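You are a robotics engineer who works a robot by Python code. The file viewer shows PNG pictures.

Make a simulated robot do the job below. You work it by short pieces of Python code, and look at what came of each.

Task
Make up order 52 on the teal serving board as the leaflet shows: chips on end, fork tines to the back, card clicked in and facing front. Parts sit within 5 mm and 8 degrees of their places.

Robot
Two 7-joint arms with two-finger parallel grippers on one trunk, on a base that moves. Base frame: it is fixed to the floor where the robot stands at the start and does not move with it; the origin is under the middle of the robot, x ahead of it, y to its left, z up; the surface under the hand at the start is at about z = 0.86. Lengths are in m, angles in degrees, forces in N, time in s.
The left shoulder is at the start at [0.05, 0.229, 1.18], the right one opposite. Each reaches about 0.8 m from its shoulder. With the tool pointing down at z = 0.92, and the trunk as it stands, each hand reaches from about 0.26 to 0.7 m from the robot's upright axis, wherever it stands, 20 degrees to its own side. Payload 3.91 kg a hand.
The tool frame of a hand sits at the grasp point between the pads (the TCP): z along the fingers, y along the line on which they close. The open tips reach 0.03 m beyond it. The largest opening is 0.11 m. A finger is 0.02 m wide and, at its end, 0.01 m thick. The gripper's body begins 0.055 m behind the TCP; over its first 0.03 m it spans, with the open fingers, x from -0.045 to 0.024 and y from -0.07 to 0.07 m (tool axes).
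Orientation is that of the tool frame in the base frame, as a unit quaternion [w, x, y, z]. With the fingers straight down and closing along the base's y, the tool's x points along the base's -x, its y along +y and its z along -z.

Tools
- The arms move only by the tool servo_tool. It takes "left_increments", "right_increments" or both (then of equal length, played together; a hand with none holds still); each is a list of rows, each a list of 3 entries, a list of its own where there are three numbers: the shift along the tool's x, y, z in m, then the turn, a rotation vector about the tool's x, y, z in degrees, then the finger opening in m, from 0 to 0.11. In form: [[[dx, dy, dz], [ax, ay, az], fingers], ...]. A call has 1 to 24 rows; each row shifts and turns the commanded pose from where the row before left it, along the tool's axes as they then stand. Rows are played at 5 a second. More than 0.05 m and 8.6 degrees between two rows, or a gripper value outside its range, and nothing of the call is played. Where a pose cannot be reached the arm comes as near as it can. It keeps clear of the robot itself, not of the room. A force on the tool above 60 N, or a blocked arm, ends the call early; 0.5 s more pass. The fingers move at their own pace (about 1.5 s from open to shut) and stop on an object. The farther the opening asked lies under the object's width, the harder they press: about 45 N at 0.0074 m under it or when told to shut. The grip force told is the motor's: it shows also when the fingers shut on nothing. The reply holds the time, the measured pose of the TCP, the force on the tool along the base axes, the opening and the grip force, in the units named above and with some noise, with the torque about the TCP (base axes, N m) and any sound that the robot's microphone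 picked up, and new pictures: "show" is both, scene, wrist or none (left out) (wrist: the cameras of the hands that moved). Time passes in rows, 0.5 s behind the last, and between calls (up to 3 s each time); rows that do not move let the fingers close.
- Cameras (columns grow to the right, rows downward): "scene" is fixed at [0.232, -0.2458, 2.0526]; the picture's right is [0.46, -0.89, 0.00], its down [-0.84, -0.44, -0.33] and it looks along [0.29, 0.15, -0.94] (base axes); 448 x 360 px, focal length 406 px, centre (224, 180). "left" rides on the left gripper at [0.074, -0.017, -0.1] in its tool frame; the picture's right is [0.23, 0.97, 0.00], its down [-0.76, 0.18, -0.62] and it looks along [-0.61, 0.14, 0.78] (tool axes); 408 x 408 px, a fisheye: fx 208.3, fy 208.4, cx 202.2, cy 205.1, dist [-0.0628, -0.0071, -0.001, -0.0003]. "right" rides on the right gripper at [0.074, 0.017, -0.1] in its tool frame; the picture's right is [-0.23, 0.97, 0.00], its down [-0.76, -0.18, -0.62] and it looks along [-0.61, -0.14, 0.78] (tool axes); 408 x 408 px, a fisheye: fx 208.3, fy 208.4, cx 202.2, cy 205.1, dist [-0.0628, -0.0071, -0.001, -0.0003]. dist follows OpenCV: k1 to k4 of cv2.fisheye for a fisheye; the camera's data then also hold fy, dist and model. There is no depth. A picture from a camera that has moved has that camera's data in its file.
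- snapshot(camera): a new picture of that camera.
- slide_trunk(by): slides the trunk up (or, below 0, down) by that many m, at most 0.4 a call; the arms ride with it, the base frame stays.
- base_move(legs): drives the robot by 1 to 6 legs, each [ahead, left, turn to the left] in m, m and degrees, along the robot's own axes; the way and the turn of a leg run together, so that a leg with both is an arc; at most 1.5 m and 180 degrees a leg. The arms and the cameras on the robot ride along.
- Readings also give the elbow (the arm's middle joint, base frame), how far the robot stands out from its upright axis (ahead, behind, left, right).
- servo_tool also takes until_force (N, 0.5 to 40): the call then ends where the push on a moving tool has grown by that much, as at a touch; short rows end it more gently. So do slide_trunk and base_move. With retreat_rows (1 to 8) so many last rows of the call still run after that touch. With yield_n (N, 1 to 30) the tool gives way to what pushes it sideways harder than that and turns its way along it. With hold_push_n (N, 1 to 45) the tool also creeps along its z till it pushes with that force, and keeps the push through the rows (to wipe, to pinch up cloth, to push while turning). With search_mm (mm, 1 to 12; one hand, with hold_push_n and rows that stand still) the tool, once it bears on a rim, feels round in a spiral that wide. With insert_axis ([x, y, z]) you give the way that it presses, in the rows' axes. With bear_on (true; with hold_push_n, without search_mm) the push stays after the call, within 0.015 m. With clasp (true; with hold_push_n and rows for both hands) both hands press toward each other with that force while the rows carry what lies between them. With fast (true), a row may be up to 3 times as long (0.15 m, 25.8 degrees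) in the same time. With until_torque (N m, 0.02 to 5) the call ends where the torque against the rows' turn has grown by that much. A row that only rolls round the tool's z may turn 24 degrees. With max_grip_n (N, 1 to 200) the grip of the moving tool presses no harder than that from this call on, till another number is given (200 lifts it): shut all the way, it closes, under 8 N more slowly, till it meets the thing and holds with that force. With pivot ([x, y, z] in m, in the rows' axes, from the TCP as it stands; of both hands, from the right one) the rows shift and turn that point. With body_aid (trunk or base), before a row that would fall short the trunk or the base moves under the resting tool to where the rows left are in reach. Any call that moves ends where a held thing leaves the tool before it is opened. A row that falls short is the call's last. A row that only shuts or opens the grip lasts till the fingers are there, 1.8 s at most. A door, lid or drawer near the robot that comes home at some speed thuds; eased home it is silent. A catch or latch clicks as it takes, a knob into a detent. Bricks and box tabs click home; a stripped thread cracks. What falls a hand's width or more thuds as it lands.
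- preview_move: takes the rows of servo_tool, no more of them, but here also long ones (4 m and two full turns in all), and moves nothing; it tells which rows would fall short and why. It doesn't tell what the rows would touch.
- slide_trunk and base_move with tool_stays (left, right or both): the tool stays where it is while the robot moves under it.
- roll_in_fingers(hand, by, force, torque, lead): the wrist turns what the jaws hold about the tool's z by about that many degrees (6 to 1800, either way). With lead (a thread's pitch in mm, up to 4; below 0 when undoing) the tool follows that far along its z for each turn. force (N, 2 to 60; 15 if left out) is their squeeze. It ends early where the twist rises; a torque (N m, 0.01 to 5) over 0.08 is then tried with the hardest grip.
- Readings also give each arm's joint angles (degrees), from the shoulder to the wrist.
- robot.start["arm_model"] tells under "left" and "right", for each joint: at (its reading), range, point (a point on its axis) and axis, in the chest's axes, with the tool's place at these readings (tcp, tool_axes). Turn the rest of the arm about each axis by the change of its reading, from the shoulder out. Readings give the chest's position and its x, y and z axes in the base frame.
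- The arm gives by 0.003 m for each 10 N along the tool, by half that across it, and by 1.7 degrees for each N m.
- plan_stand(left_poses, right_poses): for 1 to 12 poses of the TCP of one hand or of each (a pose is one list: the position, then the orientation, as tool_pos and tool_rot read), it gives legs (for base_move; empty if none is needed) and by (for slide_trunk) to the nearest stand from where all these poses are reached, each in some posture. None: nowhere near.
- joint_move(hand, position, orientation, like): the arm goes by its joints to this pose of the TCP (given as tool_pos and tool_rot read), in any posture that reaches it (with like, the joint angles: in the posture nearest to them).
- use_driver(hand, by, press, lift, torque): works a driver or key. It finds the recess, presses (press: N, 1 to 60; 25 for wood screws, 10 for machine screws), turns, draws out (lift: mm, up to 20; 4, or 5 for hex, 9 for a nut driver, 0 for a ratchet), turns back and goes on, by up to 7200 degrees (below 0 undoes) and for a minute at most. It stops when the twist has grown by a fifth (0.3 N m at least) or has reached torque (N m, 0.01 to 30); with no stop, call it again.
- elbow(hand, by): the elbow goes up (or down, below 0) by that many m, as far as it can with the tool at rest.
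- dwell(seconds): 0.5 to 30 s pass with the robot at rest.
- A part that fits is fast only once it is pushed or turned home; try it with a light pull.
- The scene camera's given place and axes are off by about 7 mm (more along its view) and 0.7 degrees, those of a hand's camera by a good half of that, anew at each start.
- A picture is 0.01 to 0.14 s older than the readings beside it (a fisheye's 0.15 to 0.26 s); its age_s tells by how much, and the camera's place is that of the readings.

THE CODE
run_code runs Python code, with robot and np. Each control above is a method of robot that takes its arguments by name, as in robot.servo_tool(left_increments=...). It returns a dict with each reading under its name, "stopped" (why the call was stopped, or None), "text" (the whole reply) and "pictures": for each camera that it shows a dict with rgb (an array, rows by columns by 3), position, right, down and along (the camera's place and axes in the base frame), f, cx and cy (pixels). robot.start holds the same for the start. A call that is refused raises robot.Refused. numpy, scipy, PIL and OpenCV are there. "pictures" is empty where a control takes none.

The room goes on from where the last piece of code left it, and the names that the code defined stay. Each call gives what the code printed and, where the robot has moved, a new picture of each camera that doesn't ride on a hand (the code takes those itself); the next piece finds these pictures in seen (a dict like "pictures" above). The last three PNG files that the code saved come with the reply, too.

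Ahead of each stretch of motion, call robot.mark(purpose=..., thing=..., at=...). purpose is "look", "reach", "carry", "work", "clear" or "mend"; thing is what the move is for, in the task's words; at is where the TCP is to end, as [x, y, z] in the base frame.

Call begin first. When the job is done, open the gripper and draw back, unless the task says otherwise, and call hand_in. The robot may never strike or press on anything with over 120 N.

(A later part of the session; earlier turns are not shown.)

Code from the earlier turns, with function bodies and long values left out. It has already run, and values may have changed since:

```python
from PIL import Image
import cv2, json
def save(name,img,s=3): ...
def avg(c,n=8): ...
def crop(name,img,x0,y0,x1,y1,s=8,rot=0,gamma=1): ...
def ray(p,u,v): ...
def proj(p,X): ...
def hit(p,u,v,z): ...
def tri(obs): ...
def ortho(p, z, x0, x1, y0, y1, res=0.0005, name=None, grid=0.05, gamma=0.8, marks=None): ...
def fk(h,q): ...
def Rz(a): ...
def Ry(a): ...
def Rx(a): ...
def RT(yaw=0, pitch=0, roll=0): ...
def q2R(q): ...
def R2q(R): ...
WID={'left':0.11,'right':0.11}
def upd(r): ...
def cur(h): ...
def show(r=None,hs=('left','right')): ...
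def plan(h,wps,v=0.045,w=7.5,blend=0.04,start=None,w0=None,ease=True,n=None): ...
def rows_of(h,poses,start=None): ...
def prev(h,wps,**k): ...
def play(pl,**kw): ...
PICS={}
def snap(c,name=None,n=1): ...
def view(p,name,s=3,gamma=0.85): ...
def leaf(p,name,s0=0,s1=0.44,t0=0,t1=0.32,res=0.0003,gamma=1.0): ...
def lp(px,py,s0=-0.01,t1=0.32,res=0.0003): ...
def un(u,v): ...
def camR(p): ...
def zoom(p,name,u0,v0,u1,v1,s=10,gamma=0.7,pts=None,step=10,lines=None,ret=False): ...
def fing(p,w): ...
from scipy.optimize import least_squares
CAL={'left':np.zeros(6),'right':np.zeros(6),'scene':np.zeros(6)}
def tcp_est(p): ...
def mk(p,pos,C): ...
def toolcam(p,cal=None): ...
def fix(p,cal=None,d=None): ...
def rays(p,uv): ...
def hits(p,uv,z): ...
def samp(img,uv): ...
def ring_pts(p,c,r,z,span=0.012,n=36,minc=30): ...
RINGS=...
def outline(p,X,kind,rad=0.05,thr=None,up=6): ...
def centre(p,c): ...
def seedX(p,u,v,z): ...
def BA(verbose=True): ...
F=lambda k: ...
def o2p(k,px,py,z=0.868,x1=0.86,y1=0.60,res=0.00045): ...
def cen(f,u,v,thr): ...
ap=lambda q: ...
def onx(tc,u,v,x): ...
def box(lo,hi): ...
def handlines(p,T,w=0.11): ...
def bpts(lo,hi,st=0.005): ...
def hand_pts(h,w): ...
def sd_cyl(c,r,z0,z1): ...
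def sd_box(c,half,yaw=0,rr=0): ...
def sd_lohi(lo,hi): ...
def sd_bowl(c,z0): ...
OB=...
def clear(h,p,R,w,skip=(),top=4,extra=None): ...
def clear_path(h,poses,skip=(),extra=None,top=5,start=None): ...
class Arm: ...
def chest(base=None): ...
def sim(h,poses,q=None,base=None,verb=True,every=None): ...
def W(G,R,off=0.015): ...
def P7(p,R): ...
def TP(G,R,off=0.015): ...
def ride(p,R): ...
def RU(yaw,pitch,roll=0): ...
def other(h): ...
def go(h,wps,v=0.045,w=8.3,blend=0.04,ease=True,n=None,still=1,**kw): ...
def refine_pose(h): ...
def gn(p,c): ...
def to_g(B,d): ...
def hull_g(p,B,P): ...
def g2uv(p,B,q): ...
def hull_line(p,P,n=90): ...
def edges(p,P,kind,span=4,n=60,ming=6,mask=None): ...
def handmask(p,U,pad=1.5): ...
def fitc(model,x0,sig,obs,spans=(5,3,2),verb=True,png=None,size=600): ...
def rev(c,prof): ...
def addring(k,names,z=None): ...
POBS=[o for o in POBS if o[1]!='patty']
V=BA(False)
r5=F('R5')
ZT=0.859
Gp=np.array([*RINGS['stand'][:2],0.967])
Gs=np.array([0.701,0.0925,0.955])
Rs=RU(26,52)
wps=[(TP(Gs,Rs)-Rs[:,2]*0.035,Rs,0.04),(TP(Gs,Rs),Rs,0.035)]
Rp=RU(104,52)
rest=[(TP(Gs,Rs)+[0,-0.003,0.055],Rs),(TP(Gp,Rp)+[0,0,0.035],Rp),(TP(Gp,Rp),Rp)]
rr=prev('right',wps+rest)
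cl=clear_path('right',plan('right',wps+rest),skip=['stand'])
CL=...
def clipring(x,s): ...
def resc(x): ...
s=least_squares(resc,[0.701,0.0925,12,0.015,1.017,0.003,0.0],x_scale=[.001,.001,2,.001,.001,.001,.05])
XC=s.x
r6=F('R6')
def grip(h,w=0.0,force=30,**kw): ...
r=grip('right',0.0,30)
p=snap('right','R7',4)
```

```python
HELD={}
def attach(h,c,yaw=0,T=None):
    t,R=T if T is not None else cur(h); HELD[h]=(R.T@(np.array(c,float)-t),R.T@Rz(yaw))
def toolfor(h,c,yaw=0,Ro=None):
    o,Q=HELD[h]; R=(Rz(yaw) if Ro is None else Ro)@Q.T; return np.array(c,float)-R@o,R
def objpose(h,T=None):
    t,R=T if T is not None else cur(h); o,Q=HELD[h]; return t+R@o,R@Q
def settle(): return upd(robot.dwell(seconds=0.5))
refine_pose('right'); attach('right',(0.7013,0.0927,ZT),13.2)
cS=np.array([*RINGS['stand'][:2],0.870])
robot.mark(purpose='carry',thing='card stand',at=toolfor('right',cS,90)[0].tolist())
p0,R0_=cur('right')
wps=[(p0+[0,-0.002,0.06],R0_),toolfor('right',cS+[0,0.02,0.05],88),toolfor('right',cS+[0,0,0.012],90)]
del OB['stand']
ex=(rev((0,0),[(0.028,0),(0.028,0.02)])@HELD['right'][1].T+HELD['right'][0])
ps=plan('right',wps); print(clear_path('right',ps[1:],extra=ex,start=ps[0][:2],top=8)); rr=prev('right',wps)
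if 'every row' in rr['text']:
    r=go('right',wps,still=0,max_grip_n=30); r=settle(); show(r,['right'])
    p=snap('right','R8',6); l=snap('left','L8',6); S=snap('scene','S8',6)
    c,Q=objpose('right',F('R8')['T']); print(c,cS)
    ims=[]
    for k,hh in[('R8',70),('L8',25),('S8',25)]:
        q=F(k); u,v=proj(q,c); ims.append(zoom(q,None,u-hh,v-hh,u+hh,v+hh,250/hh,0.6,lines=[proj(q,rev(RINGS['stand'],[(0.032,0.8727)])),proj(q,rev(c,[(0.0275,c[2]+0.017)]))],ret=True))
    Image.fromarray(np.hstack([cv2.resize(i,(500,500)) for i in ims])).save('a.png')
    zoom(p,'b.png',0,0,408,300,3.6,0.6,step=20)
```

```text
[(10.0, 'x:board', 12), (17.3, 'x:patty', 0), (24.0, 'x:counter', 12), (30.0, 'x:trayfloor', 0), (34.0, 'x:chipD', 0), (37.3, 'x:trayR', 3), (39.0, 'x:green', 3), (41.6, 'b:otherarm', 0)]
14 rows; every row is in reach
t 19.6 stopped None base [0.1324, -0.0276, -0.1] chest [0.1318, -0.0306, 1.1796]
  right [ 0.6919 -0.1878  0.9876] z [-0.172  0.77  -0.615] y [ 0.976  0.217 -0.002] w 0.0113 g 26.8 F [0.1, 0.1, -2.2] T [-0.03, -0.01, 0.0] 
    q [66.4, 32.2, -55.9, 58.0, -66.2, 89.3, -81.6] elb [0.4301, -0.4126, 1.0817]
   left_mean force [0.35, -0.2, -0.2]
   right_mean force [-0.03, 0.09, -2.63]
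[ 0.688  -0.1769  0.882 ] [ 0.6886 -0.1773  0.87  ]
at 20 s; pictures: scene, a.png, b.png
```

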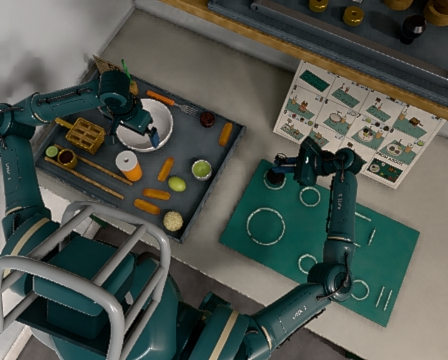

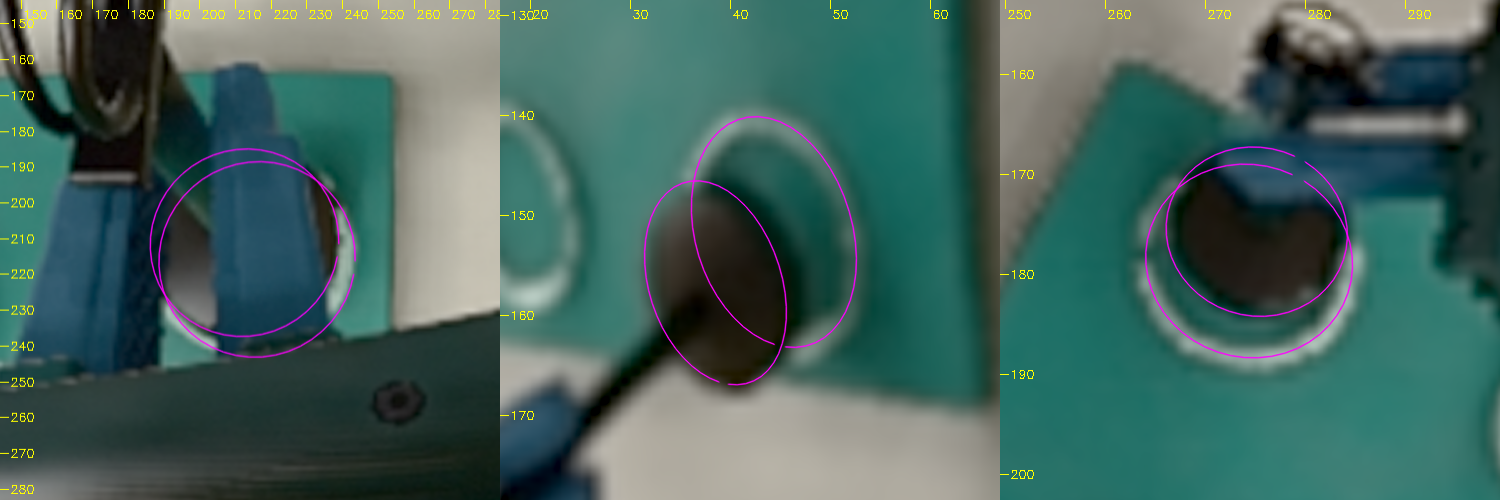

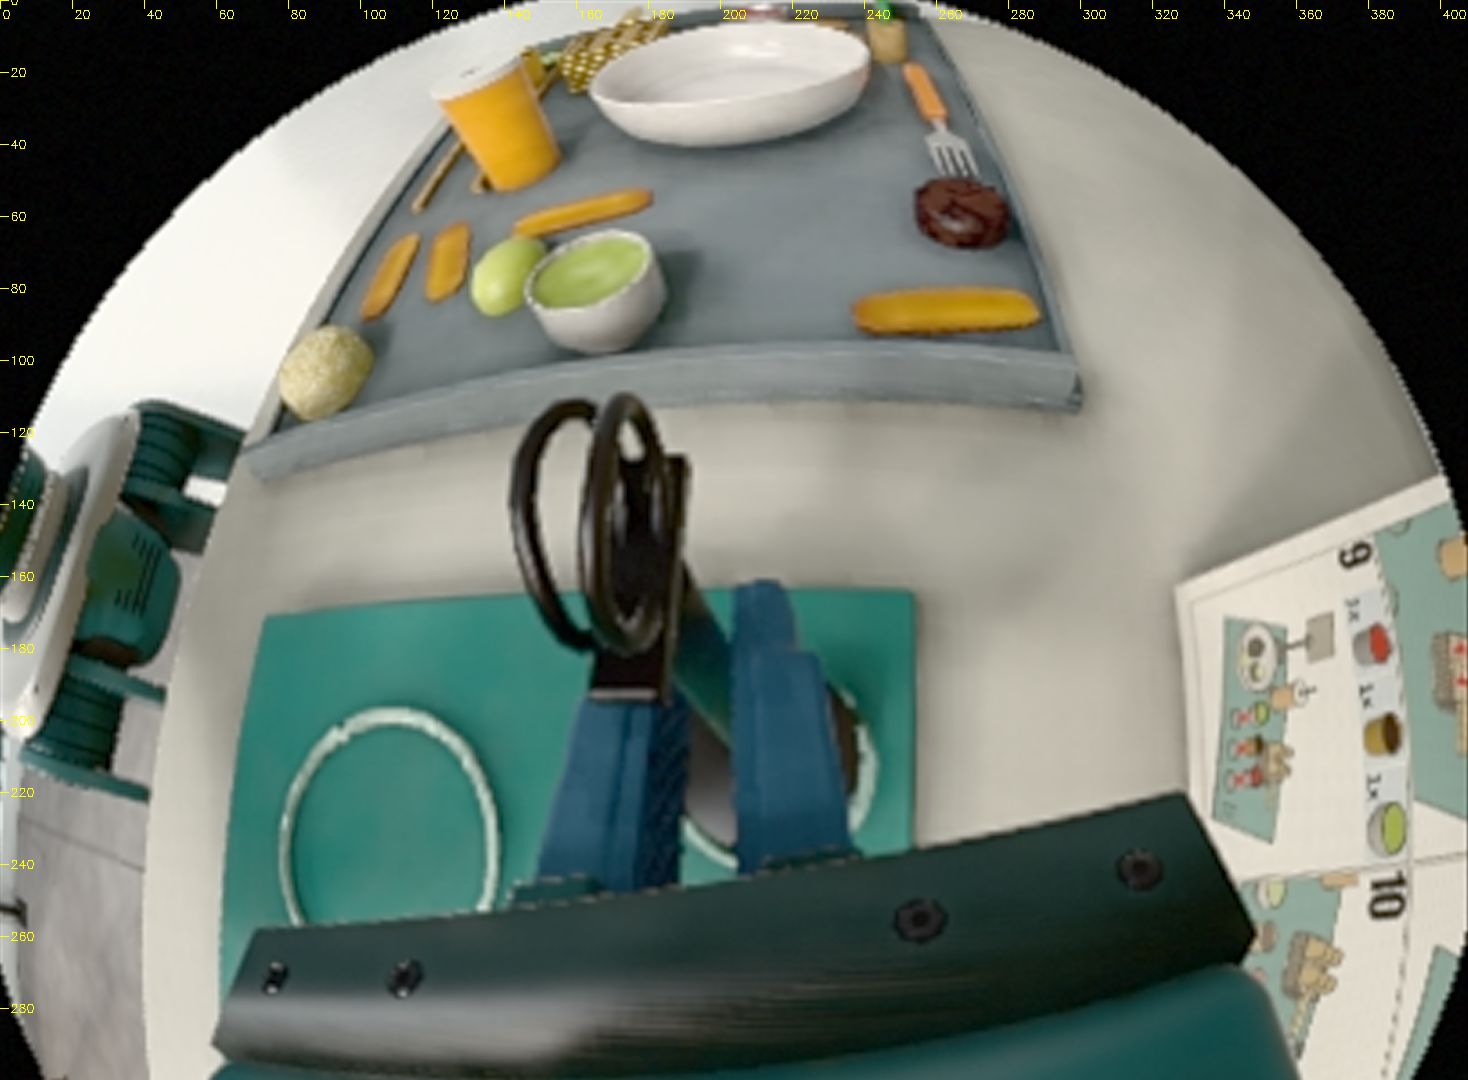

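```python
addring('R8',['bowl']); V=BA(False); print(RINGS['stand'],V['zr'])
def down(h,d,dxy=(0,0),step=0.0015,force=3.0,fast=0.0,**kw):
    """lower by d; the first 'fast' m in longer rows; ends at a touch"""
    p,R=cur(h); ps=[]; z=0; dxy=np.r_[dxy,0]
    n1=int(np.ceil(fast/0.005)) if fast>0 else 0
    for i in range(n1): ps.append((p+dxy*(i+1)/n1-[0,0,fast*(i+1)/n1],R,WID[h]))
    n2=int(np.ceil((d-fast)/step))
    for i in range(n2): ps.append((p+dxy*(1 if n1 else min(1,(i+1)/2))-[0,0,fast+(d-fast)*(i+1)/n2],R,WID[h]))
    assert len(ps)<=24,len(ps)
    return upd(robot.servo_tool(**{h+'_increments':rows_of(h,ps)},until_force=force,**kw))
c,Q=objpose('right',F('R8')['T']); dxy=np.array(RINGS['stand'][:2])-c[:2]; print(dxy)
r=down('right',0.018,dxy,fast=0.006,force=3.0,max_grip_n=30); print(r['stopped']); r2=settle(); show(r2,['right'])
p=snap('right','R9',4); c,Q=objpose('right',F('R9')['T']); print(c, Q[:,2])
zoom(p,'a.png',120,100,280,260,6,0.6,lines=[proj(F('R9'),rev(RINGS['stand'],[(0.032,0.8727)]))])
```

```text
R8 bowl 25 [-3.5314  1.3386] 0.0546 0.0005
(np.float64(0.6872090382572797), np.float64(-0.17641452323070125), np.float64(0.03197987130306404)) [0.8754]
[-0.0011  0.0004]
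None
t 22.5 stopped None base [0.1324, -0.0276, -0.1] chest [0.1318, -0.0306, 1.1796]
  right [ 0.6903 -0.1877  0.9682] z [-0.172  0.77  -0.615] y [ 0.976  0.217 -0.002] w 0.0113 g 27.4 F [-0.3, -0.5, -2.9] T [0.0, -0.04, 0.03] 
    q [64.8, 31.8, -56.2, 57.1, -66.7, 88.4, -83.5] elb [0.4322, -0.4101, 1.0745]
   left_mean force [0.38, 0.26, -0.39]
   right_mean force [0.02, 0.0, -2.78]
[ 0.6871 -0.177   0.8632] [0.0033 0.0008 1.    ]
at 23 s; pictures: scene, a.png
```

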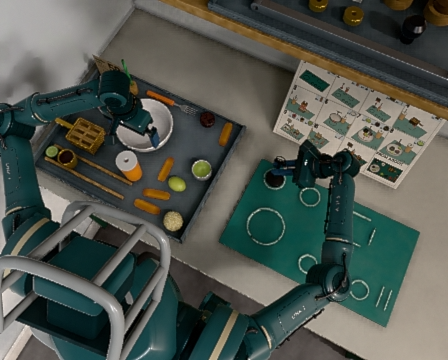

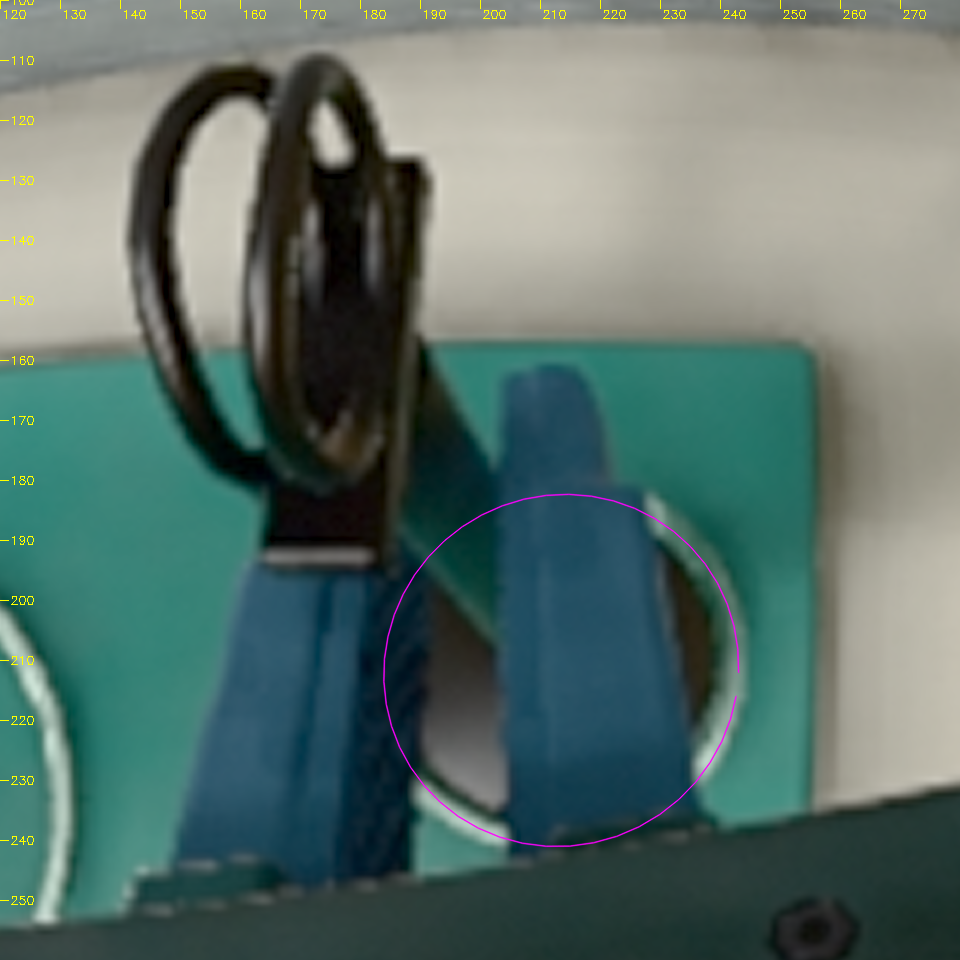

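```python
r=down('right',0.014,(0.0005,0),force=3.0,max_grip_n=30); print(r['stopped'],r['time_s'],r['right_wrist_force'],r['right_tool_pos']); r2=settle(); show(r2,['right'])
p=snap('right','R9',4); c,Q=objpose('right',F('R9')['T']); print(c, Q[:,2])
zoom(p,'a.png',120,100,280,260,6,0.6,lines=[proj(F('R9'),rev(RINGS['stand'],[(0.032,0.8754)]))])
l=snap('left','L9',6); zoom(l,'b.png',10,120,80,190,12,0.6)
```

```text
stopped in row 3 (right hand): the force on the tool changed by as much as was asked; the commanded pose now lies on the row's line, as far along as the tool got 23.6 [-0.1, 0.3, 0.6] [0.6904, -0.1881, 0.968]
t 24.1 stopped None base [0.1324, -0.0276, -0.1] chest [0.1316, -0.0306, 1.1796]
  right [ 0.6904 -0.1881  0.968 ] z [-0.173  0.772 -0.612] y [ 0.976  0.217 -0.002] w 0.0113 g 27.5 F [-1.2, 0.0, 0.5] T [0.04, -0.04, 0.0] 
    q [64.8, 31.8, -56.2, 56.9, -66.6, 88.4, -83.6] elb [0.4322, -0.4101, 1.0745]
   left_mean force [-0.22, -0.13, 0.06]
   right_mean force [-0.53, -0.08, 0.14]
[ 0.6872 -0.177   0.8631] [ 0.003  -0.0014  1.    ]
at 24 s; pictures: scene, a.png, b.png
```

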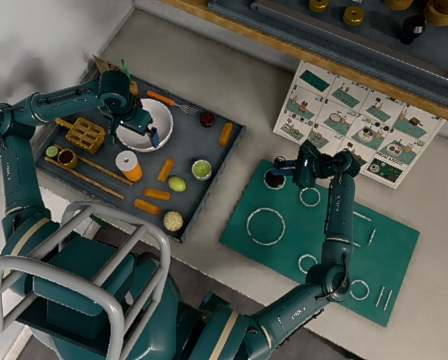

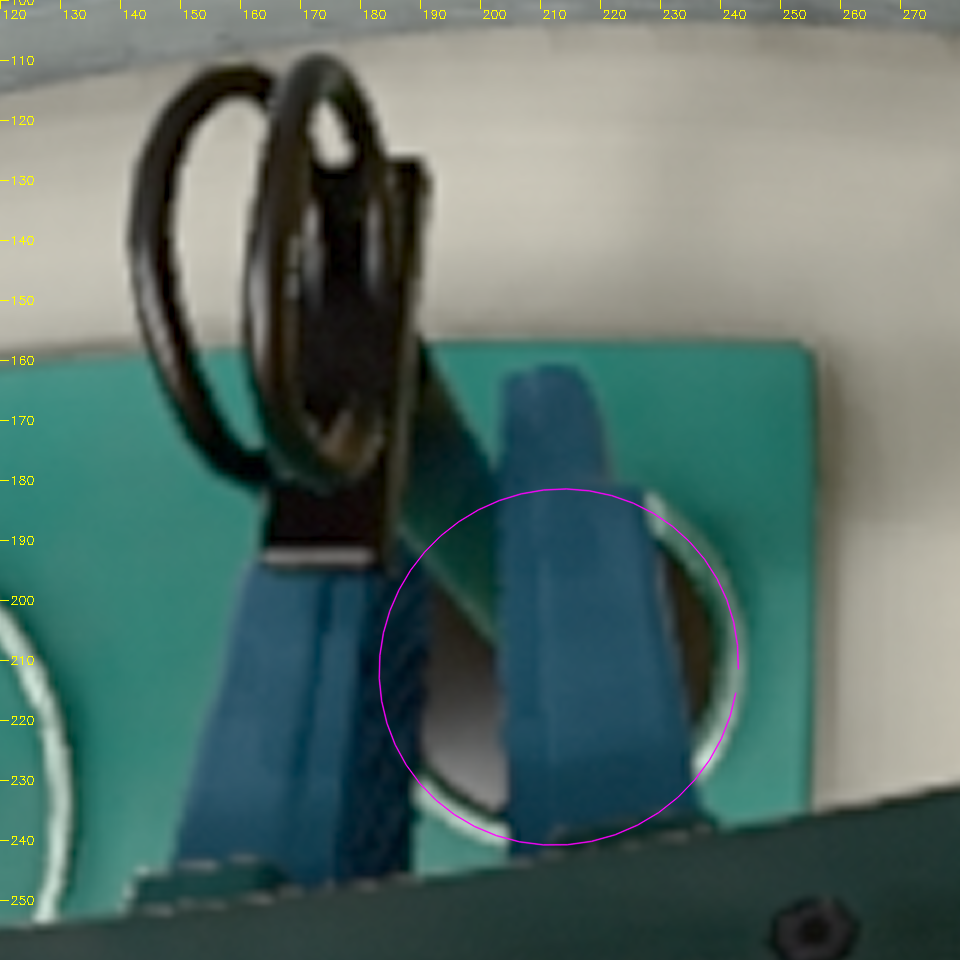

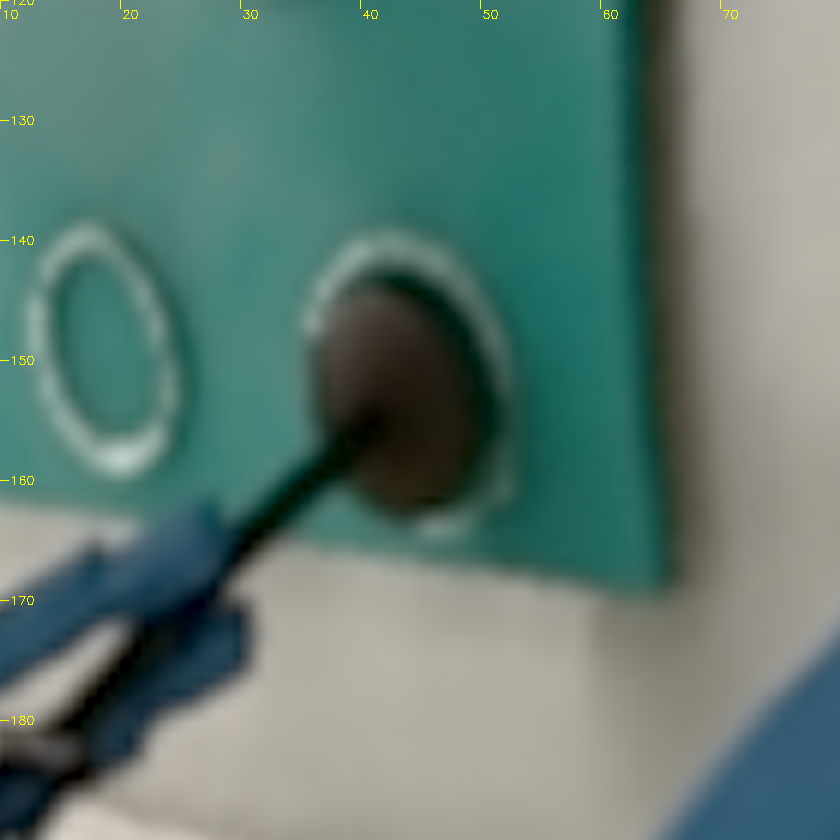

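```python
R10=snap('right','R10',10)
def chip_pts(c,yaw,a=0.043,b=0.0135,t=0.006,te=0.6,le=0.012,R=None,ch=0.5):
    P=[]
    for x,s in[(a,te),(a-le,1),(0,1),(le-a,1),(-a,te)]:
        for y,z in[(1,ch),(0.7,1),(-0.7,1),(-1,ch),(-1,-ch),(-0.7,-1),(0.7,-1),(1,-ch)]: P.append([x,y*b*s,z*t*s])
    return np.array(P)@(Rz(yaw) if R is None else R).T+c
x=fitc(lambda x:chip_pts(x[:3],x[3],*x[4:]),[0.759,0.031,0.868,10,0.043,0.0135,0.006,0.6,0.012],[.003,.003,.005,3,.003,.002,.003,.2,.005],[(F(k),'or') for k in['R6','R10','R8','R5','S1']],png='a.png',size=380)
XD=x
x=fitc(lambda x:chip_pts(x[:3],x[3],*XD[4:]),[0.562,0.1405,0.868,5],[.003,.003,.005,3],[(F(k),'or') for k in['L3','R10','L0','R0','S1']],png='b.png',size=380)
zoom(R10,'c.png',60,0,310,140,6,0.8)
```

```text
fit [ 0.7562  0.0304  0.8697  9.3296  0.0416  0.0138 -0.0008  0.705   0.0211] sd [0.0002 0.0001 0.0002 0.2689 0.0003 0.0002 0.0005 0.027  0.0015] n [59, 60, 60, 39, 60] med px 0.18
Traceback (most recent call last):
  File "code41", line 10, in <module>
    x=fitc(lambda x:chip_pts(x[:3],x[3],*XD[4:]),[0.562,0.1405,0.868,5],[.003,.003,.005,3],[(F(k),'or') for k in['L3','R10','L0','R0','S1']],png='b.png',size=380)
  File "code32", line 38, in fitc
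    P=model(x); E=[edges(o[0],P,o[1],sp,mask=o[2] if len(o)>2 else None) for o in obs]; Bs=[gn(o[0],P.mean(0)) for o in obs]; Q=[to_g(B,rays(o[0],e)) if len(e) else np.zeros((0,2)) for o,B,e in zip(obs,Bs,E)]
                   ~~~~~^^^^^^^^^^^^^^^^^^^^^^^^^^^^^^^^^^^^^^^^^^^^^^^^
  File "code32", line 25, in edges
    if p['cam']!='scene': ok&=~handmask(p,U)
                               ~~~~~~~~^^^^^
  File "code32", line 29, in handmask
    tc=toolcam(p); d=rays(tc,U); o=tc['position']; w=p['width']; m=np.hypot(U[:,0]-202.2,U[:,1]-205.1)>205
                                                     ~^^^^^^^^^
KeyError: 'width'
at 24 s; pictures: a.png
```

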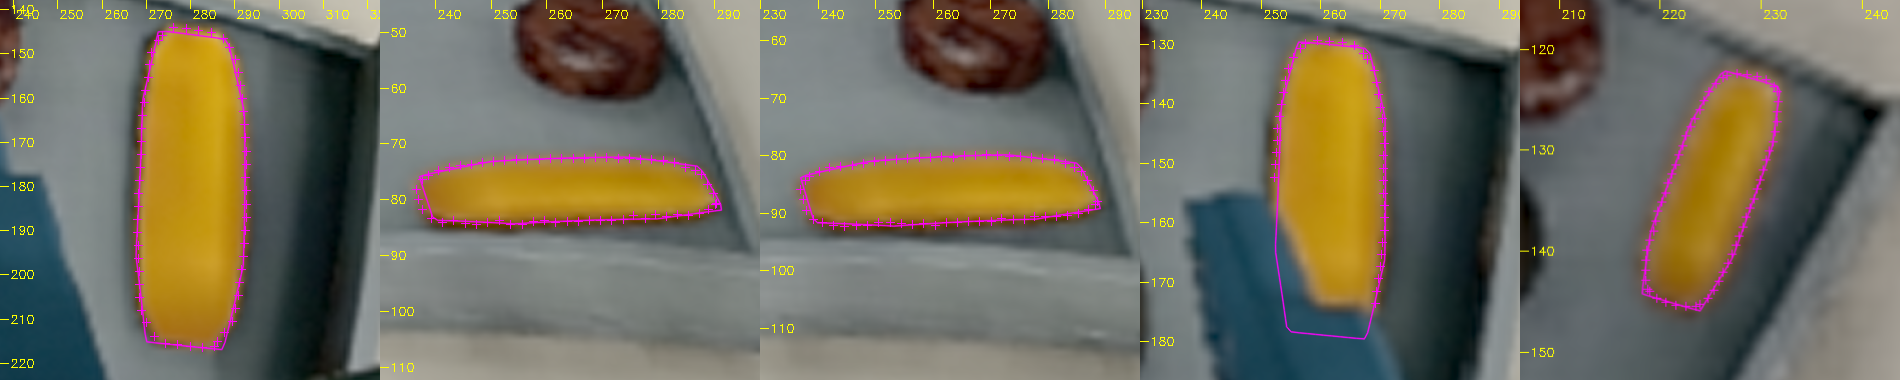

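```python
for k in('L0','R0'): PICS[k]['width']=0.11
def chip_pts(c,yaw,a=0.0416,b=0.0138,t=0.004,te=0.7,le=0.018,R=None):
    P=[]; an=np.linspace(0,2*np.pi,12,endpoint=False)
    for x,s in[(a,te),(a-le/2,te+(1-te)*0.72),(a-le,1),(le-a,1),(le/2-a,te+(1-te)*0.72),(-a,te)]:
        P+=list(np.c_[np.full(12,x),np.cos(an)*b*s,np.sin(an)*t*s])
    return np.array(P)@(Rz(yaw) if R is None else R).T+c
XD=fitc(lambda x:chip_pts(x[:3],x[3],*x[4:]),[0.7562,0.031,0.87,10,0.0416,0.0138,0.004,0.7,0.018],[.003,.003,.005,3,.003,.002,.003,.2,.005],[(F(k),'or') for k in['R6','R10','R8','R5','S1']])
for nm,x0 in[('C',[0.562,0.1405,0.87,5]),('B',[0.4793,0.1258,0.87,-74.5]),('A',[0.4317,0.1312,0.87,-87.5])]:
    x=fitc(lambda x:chip_pts(x[:3],x[3],*x[4:7]),x0+[0.0416,0.0138,0.004],[.003,.003,.005,3,.003,.002,.003],[(F(k),'or') for k in['L3','R10','L0','R0','S1']],png='b.png' if nm=='C' else None,size=380)
zoom(R10,'c.png',60,0,310,140,6,0.8)
XCUP=fitc(lambda x:rev(x,[(x[2],x[4]),(x[3],x[5]),(x[3],x[5]-0.006)]),[0.5055,0.2228,0.025,0.032,0.866,0.971],[.003,.003,.003,.003,.005,.005],[(F(k),'any') for k in['L3','R10','L0','R0','S3']],png='a.png',size=380)
```

```text
fit [0.7561 0.0303 0.8697 9.3364 0.0414 0.0138 0.0041 0.63   0.0223] sd [0.0002 0.0001 0.0002 0.2439 0.0003 0.0001 0.0004 0.029  0.0019] n [60, 60, 60, 40, 60] med px 0.17
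fit [0.5631 0.1401 0.8689 4.8449 0.0406 0.0134 0.0033] sd [0.0003 0.0001 0.0002 0.3224 0.0003 0.0001 0.0005] n [60, 60, 60, 60, 60] med px 0.21
fit [  0.4784   0.1255   0.8696 -74.3225   0.0411   0.0133   0.0034] sd [0.0001 0.0003 0.0003 0.2913 0.0003 0.0001 0.0013] n [60, 60, 60, 60, 60] med px 0.17
fit [  0.431    0.13     0.8692 -85.8361   0.0413   0.0133   0.0021] sd [0.0001 0.0003 0.0003 0.2937 0.0004 0.0001 0.0013] n [60, 60, 60, 60, 60] med px 0.19
fit [0.5047 0.2221 0.0244 0.03   0.8664 0.9756] sd [0.0002 0.0002 0.0003 0.0002 0.0008 0.0005] n [60, 48, 58, 60, 60] med px 0.19
at 24 s; pictures: b.png, c.png, a.png
```

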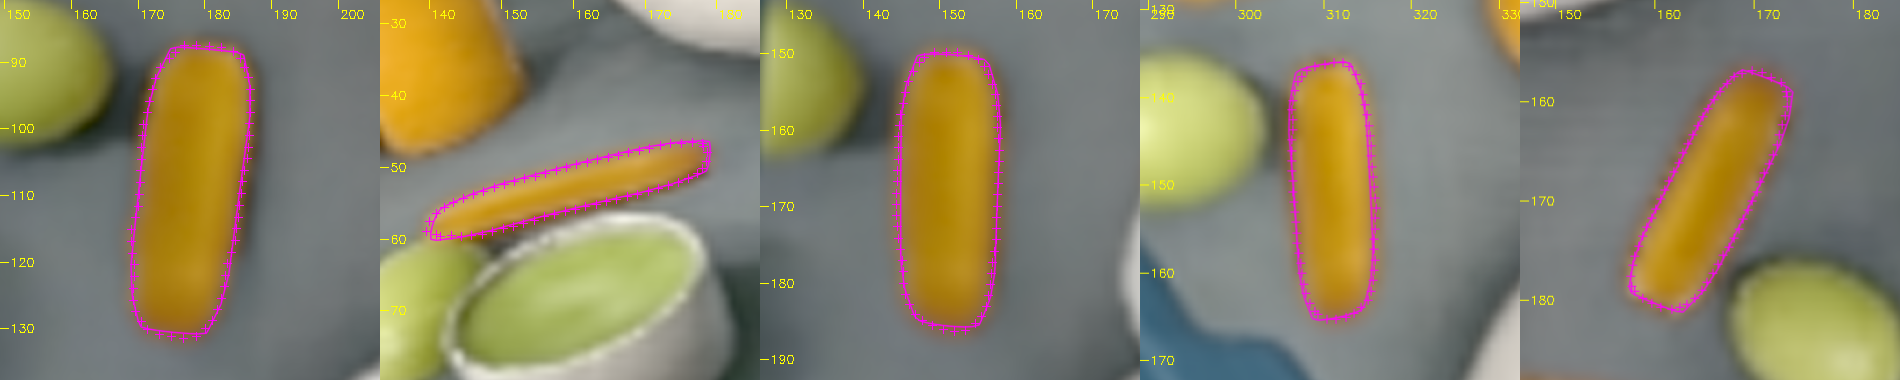

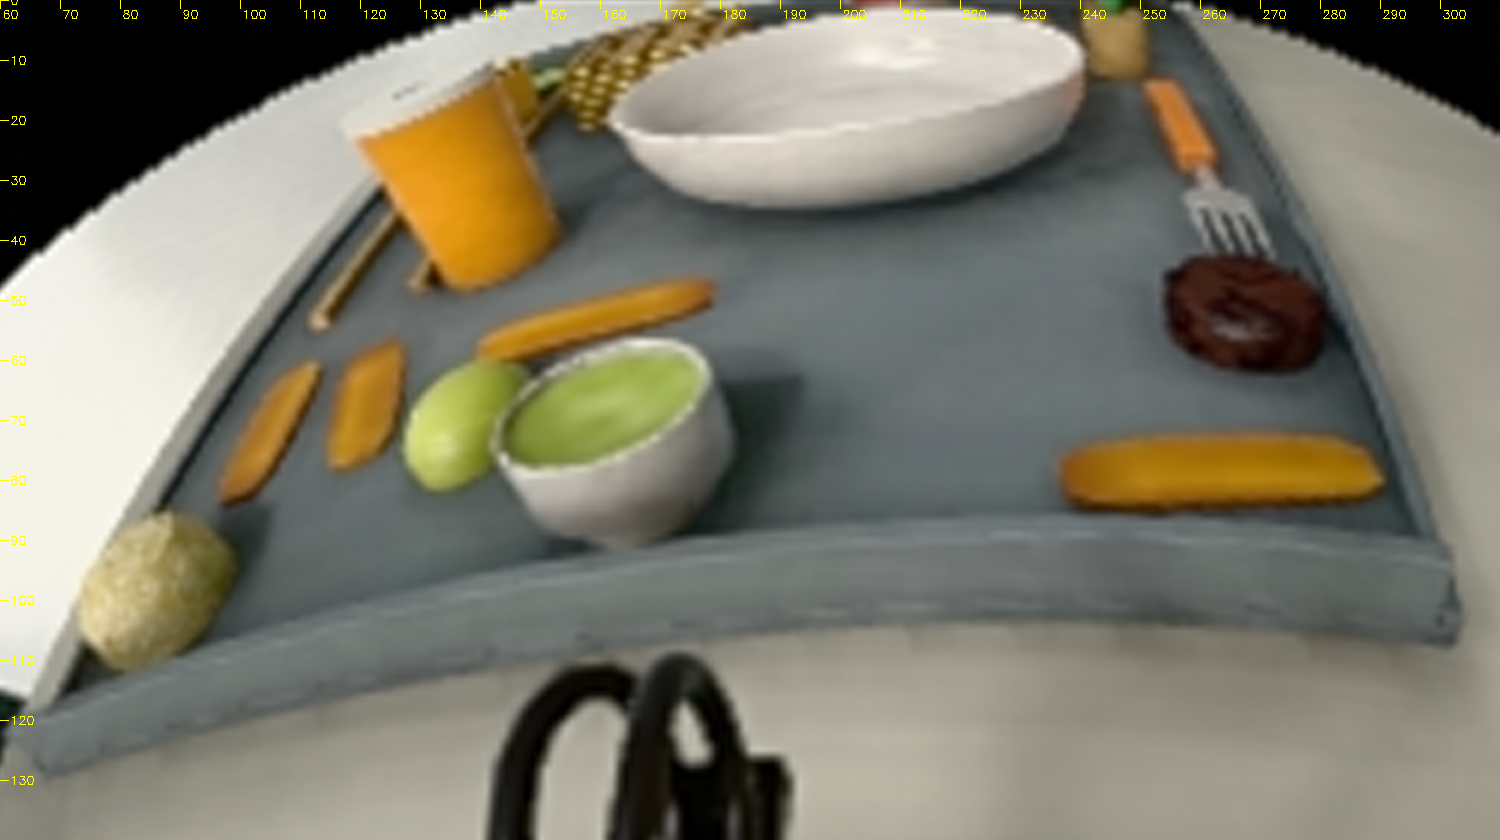

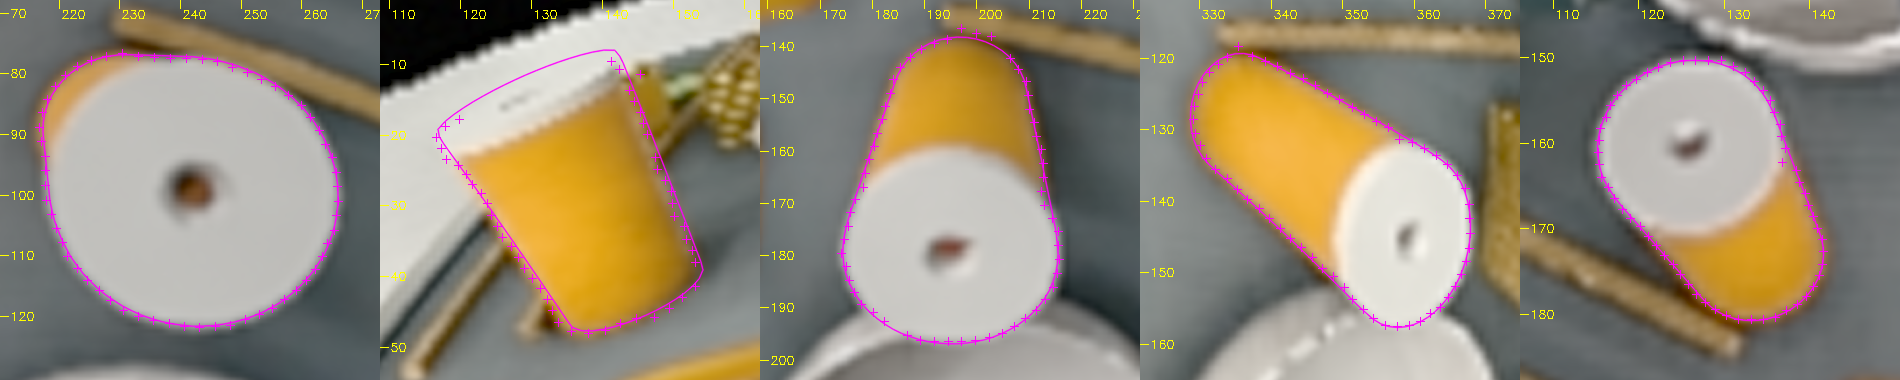

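```python
ZT=0.866; ZB=0.870
zoom(PICS['R8'],'a.png',0,95,90,240,8,0.7)
r8=F('R8')
for u,v in[(38,112),(45,111.5),(66,119),(60,146),(50,160),(45,185),(45,192),(41,221),(9,212)]:
    d=ray(r8,u,v); o=r8['position']
    print((u,v),[ (o+d*(x-o[0])/d[0]).round(3) for x in(0.18,0.22,0.26)])
```

```text
(38, 112) [array([0.18 , 0.085, 0.894]), array([0.22 , 0.063, 0.91 ]), array([0.26 , 0.04 , 0.926])]
(45, 111.5) [array([0.18 , 0.101, 0.868]), array([0.22 , 0.077, 0.886]), array([0.26 , 0.054, 0.903])]
(66, 119) [array([0.18 , 0.127, 0.767]), array([0.22 , 0.102, 0.792]), array([0.26 , 0.076, 0.818])]
(60, 146) [array([0.18 , 0.034, 0.749]), array([0.22 , 0.016, 0.775]), array([ 0.26 , -0.003,  0.802])]
(50, 160) [array([ 0.18 , -0.023,  0.772]), array([ 0.22 , -0.037,  0.797]), array([ 0.26 , -0.051,  0.822])]
(45, 185) [array([ 0.18 , -0.099,  0.766]), array([ 0.22 , -0.108,  0.792]), array([ 0.26 , -0.117,  0.817])]
(45, 192) [array([ 0.18 , -0.119,  0.76 ]), array([ 0.22 , -0.126,  0.786]), array([ 0.26 , -0.133,  0.812])]
(41, 221) [array([ 0.18 , -0.204,  0.758]), array([ 0.22 , -0.205,  0.784]), array([ 0.26 , -0.206,  0.81 ])]
(9, 212) [array([ 0.18 , -0.204,  0.889]), array([ 0.22 , -0.205,  0.906]), array([ 0.26 , -0.206,  0.922])]
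at 24 s; pictures: a.png
```

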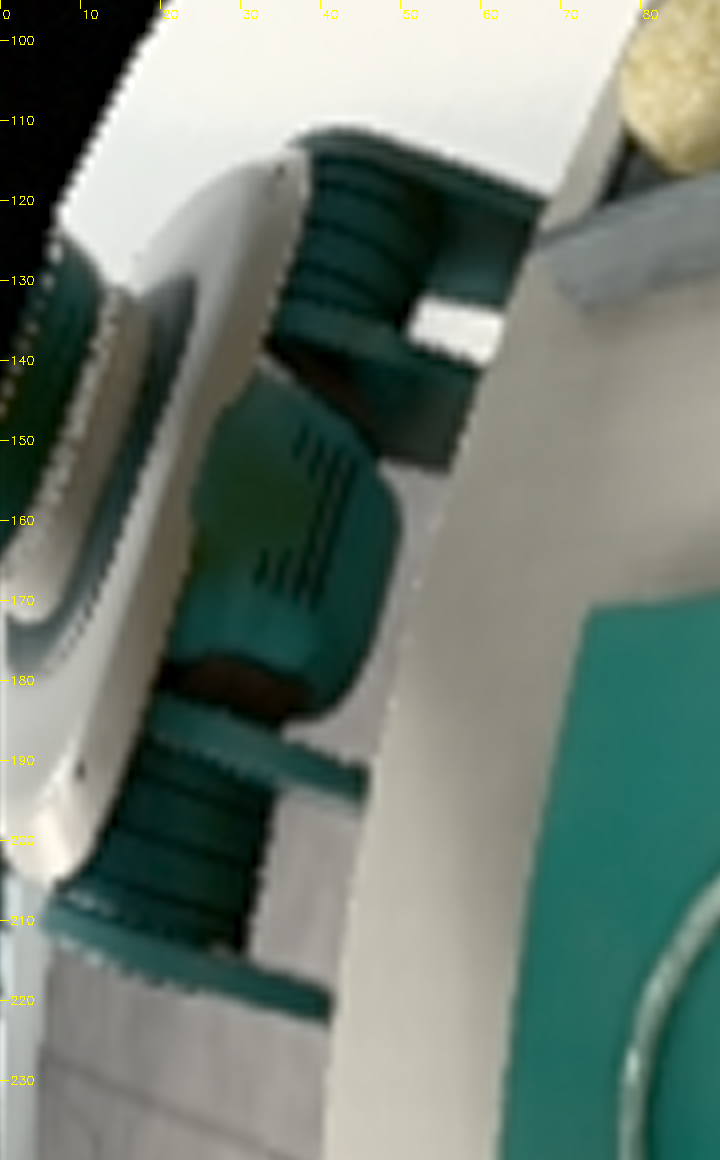

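```python
def set_stand(c): OB['stand']=lambda P:np.minimum(np.minimum(sd_cyl(c,0.028,ZB,0.89)(P),sd_cyl(c,0.006,ZB,1.005)(P)),sd_box((c[0],c[1],1.016),(0.006,0.018,0.019))(P))
refine_pose('right'); c,Q=objpose('right'); STAND=c[:2].copy(); print(STAND,np.degrees(np.arctan2(Q[1,0],Q[0,0]))); set_stand(STAND)
OB['trayfloor']=sd_lohi((0.385,-0.015,0.85),(0.808,0.53,ZT)); OB['board']=sd_lohi((0.435,-0.629,0.85),(0.735,-0.11,ZB))
p0,R0_=cur('right'); park=(np.array([0.575,-0.41,1.07]),RU(65,55))
wps=[(p0-R0_[:,2]*0.05,R0_,0.045),(park[0],park[1],0.11)]
ps=[(p0,R0_,0.04)]+plan('right',wps); print(clear_path('right',ps)); rr=prev('right',wps)
if 'every row' in rr['text']:
    robot.mark(purpose='clear',thing='card stand',at=park[0].tolist())
    r=play({'right':ps}); r=settle(); show(r)
    p=snap('right','R11',6); snap('scene','S11',6); snap('left','L11',6)
    zoom(p,'a.png',0,0,408,300,3.6,0.7,step=20)
```

```text
[ 0.6872 -0.177 ] 89.89544691296635
[(13.0, 'f:stand', 0), (20.8, 'b:stand', 0), (71.6, 'f:board', 0), (83.6, 'f:counter', 0), (96.1, 'b:board', 0)]
8 rows; every row is in reach
t 27.4 stopped None base [0.1324, -0.0276, -0.1] chest [0.1317, -0.0306, 1.1796]
  left [0.5435 0.1808 1.1332] z [ 0.  0. -1.] y [-0.002  1.     0.   ] w 0.1102 g 0.1 F [-1.0, -0.7, -0.1] T [-0.01, 0.01, 0.03] 
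    q [93.3, 48.0, -66.8, 108.4, 100.8, -113.4, 63.2] elb [0.4025, 0.415, 1.2001]
  right [ 0.5767 -0.4106  1.0686] z [ 0.343  0.746 -0.571] y [ 0.909 -0.418 -0.   ] w 0.1101 g 0.1 F [-0.3, 0.8, -0.4] T [0.0, 0.02, 0.01] 
    q [41.9, 87.5, -40.6, 95.6, -41.8, 65.1, -69.1] elb [0.2087, -0.5693, 1.1718]
   left_mean force [0.18, -0.38, 0.04]
   right_mean force [0.25, 0.37, 0.24]
at 27 s; pictures: scene, a.png
```

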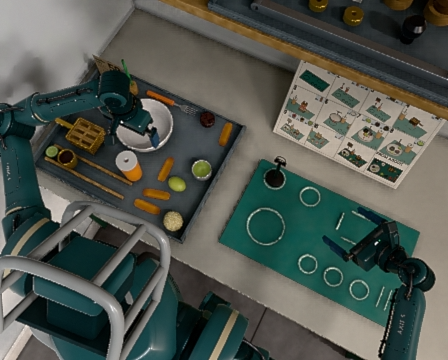

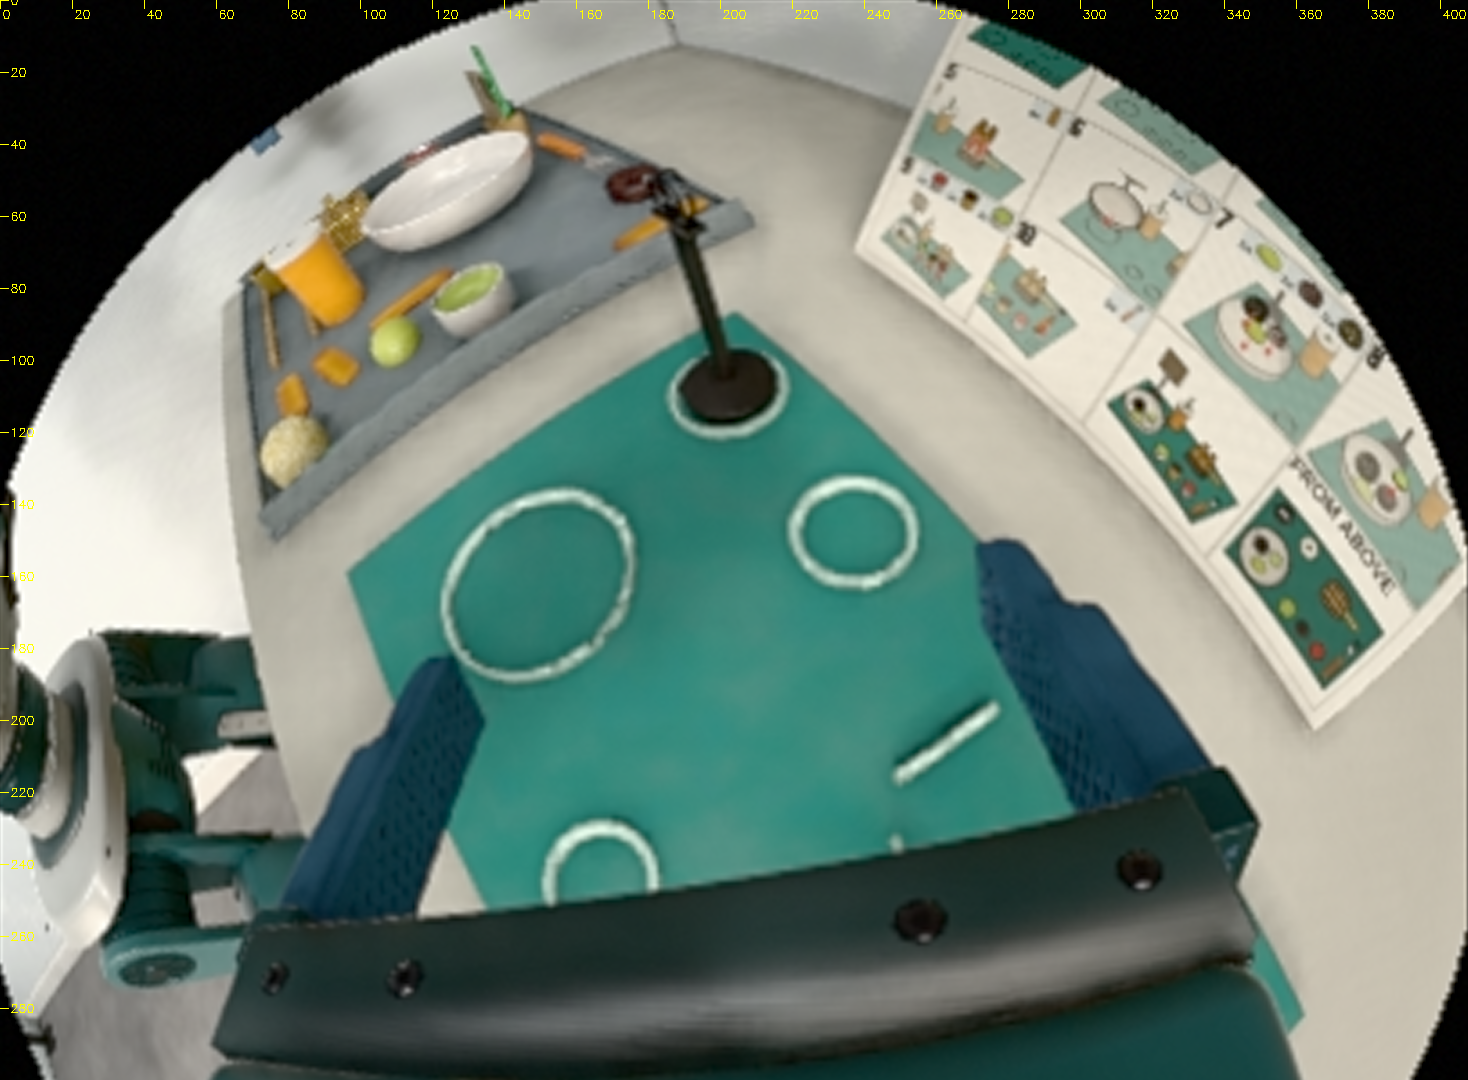

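```python
addring('R11',['bowl','cup','p1']); V=BA(False); print({k:np.round(v,4) for k,v in RINGS.items()},V['zr'],CAL)
B2=(0.135,-0.09,-30); c0,C0=chest(); c1,C1=chest(B2); stL=ride(*cur('left'))
Gc=np.array([0.5047,0.2221,0.94]); Gcp=np.array([0.684,-0.296,0.944])
for y1,p1,y2 in[(-60,40,-30),(-75,40,-30),(-45,30,-30)]:
    Rc=RT(y1,p1); Rq=RT(y2,p1); Rw=RT(35,45); Rw2=RT(-35,45); Rk=RT(90,8)
    wps=[((0.47,0.27,1.09),Rc,0.09),(TP(Gc,Rc)-Rc[:,2]*0.06,Rc),(TP(Gc,Rc),Rc),(TP(Gc,Rc)+[0,0,0.07],Rc),((0.58,-0.2,1.0),Rq),(TP(Gcp,Rq)+[0,0,0.03],Rq),(TP(Gcp,Rq),Rq),(TP(Gcp,Rq)-Rq[:,2]*0.07,Rq),((0.58,-0.05,1.1),RT(0,42)),
      (TP((0.7585,0.378,1.02),Rw),Rw),(TP((0.7585,0.378,1.09),Rw),Rw),((0.6,0,1.17),RT(0,45)),(TP((0.684,-0.296,1.16),Rw2),Rw2),(TP((0.684,-0.296,1.03),Rw2),Rw2),((0.6,-0.2,1.12),RT(-20,35)),(TP((0.76,0.452,1.02),Rk),Rk),(TP((0.76,0.452,0.97),Rk),Rk),(TP((0.76,0.452,1.02),Rk),Rk),(TP((0.687,-0.177,1.16),Rk),Rk),(TP((0.687,-0.177,1.11),Rk),Rk)]
    print(y1,p1); sim('left',plan('left',wps,start=stL),base=B2,every=6 if y1==-60 else None)
```

```text
R11 bowl 35 [-0.8185 -1.6729] 0.0534 0.0005
R11 cup 36 [-1.1331 -0.9147] 0.0287 0.0002
R11 p1 22 [-0.4018 -0.6186] 0.0249 0.0003
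{'stand': array([ 0.6869, -0.1765,  0.032 ]), 'cup': array([ 0.6838, -0.2963,  0.0288]), 'bowl': array([ 0.5392, -0.2164,  0.0539]), 'p1': array([ 0.4944, -0.3711,  0.025 ]), 'p2': array([ 0.4943, -0.4491,  0.0248]), 'p3': array([ 0.4944, -0.5271,  0.0251])} [0.8751] {'left': array([-0.0057,  0.0005,  0.0015, -0.0018, -0.0105, -0.0009]), 'right': array([ 0.0008,  0.0035, -0.0004, -0.0022, -0.0034,  0.0005]), 'scene': array([ 0.0025,  0.0003, -0.0016,  0.0121, -0.0079, -0.0047])}
-60 40
0 [  97.   54.  -70.  114.  103. -109.   61.] 0.0001 [0.58 0.2  1.21] 0.364
6 [105. 136. -72. 141. 115. -89. -12.] 0.0001 [0.23 0.38 1.13] 0.24
12 [  75.  147. -105.  128.  131.  -46.  -78.] 0.0131 [0.18 0.36 1.24] 0.303
18 [ 61. 124. -77. 144.  64. -34.  32.] 0.1196 [0.31 0.38 1.26] 0.227
24 [ 71.  40. -78. 126.  39. -92.  79.] 0.0 [0.59 0.13 1.1 ] 0.314
30 [ 78.  39. -78. 122.  44. -96.  83.] 0.0 [0.6  0.12 1.13] 0.331
36 [ 113.   80. -101.  144.   61. -102.   98.] 0.0244 [0.5  0.31 1.21] 0.227
42 [100. 114. -96. 123.  47. -77.  70.] 0.0 [0.35 0.39 1.16] 0.324
48 [ 99. 112. -82. 119.  55. -84.  61.] 0.0 [0.36 0.39 1.17] 0.346
54 [ 101.   83.  -69.  144.   70. -109.   84.] 0.0001 [0.49 0.32 1.2 ] 0.229
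60 [107.  43. -86. 116.  65. -89.  77.] 0.0 [0.59 0.14 1.25] 0.357
66 [ 97.  37. -92. 112.  56. -81.  80.] 0.0 [0.6  0.1  1.21] 0.372
72 [109.  70. -93. 131.  76. -97.  98.] 0.0 [0.54 0.27 1.22] 0.292
78 [105. 100. -91. 109.  75. -98.  90.] 0.0 [0.42 0.37 1.17] 0.387
84 [ 94.  88. -92.  45.  81. -90.  77.] 0.0 [0.47 0.34 1.18] 0.578
90 [  99.   89.  -83.   86.   81. -109.  115.] 0.0 [0.47 0.34 1.19] 0.474
96 [ 112.   58.  -94.   92.   98. -112.  153.] 0.0001 [0.56 0.22 1.25] 0.454
102 [ 118.   29. -111.   76.  113.  -97.  162.] 0.0001 [0.58 0.07 1.31] 0.507
left err 0.1196 margin 0 dmax 0.578 q [ 118.   29. -111.   76.  113.  -97.  162.] elbow [0.58 0.07 1.31]
-75 40
left err 0.0960 margin 0 dmax 0.578 q [ 118.   29. -111.   76.  113.  -98.  162.] elbow [0.58 0.07 1.31]
-45 30
left err 0.1017 margin 0 dmax 0.578 q [ 118.   29. -111.   76.  113.  -97.  162.] elbow [0.58 0.07 1.31]
at 27 s; pictures: none, as the robot has not moved
```

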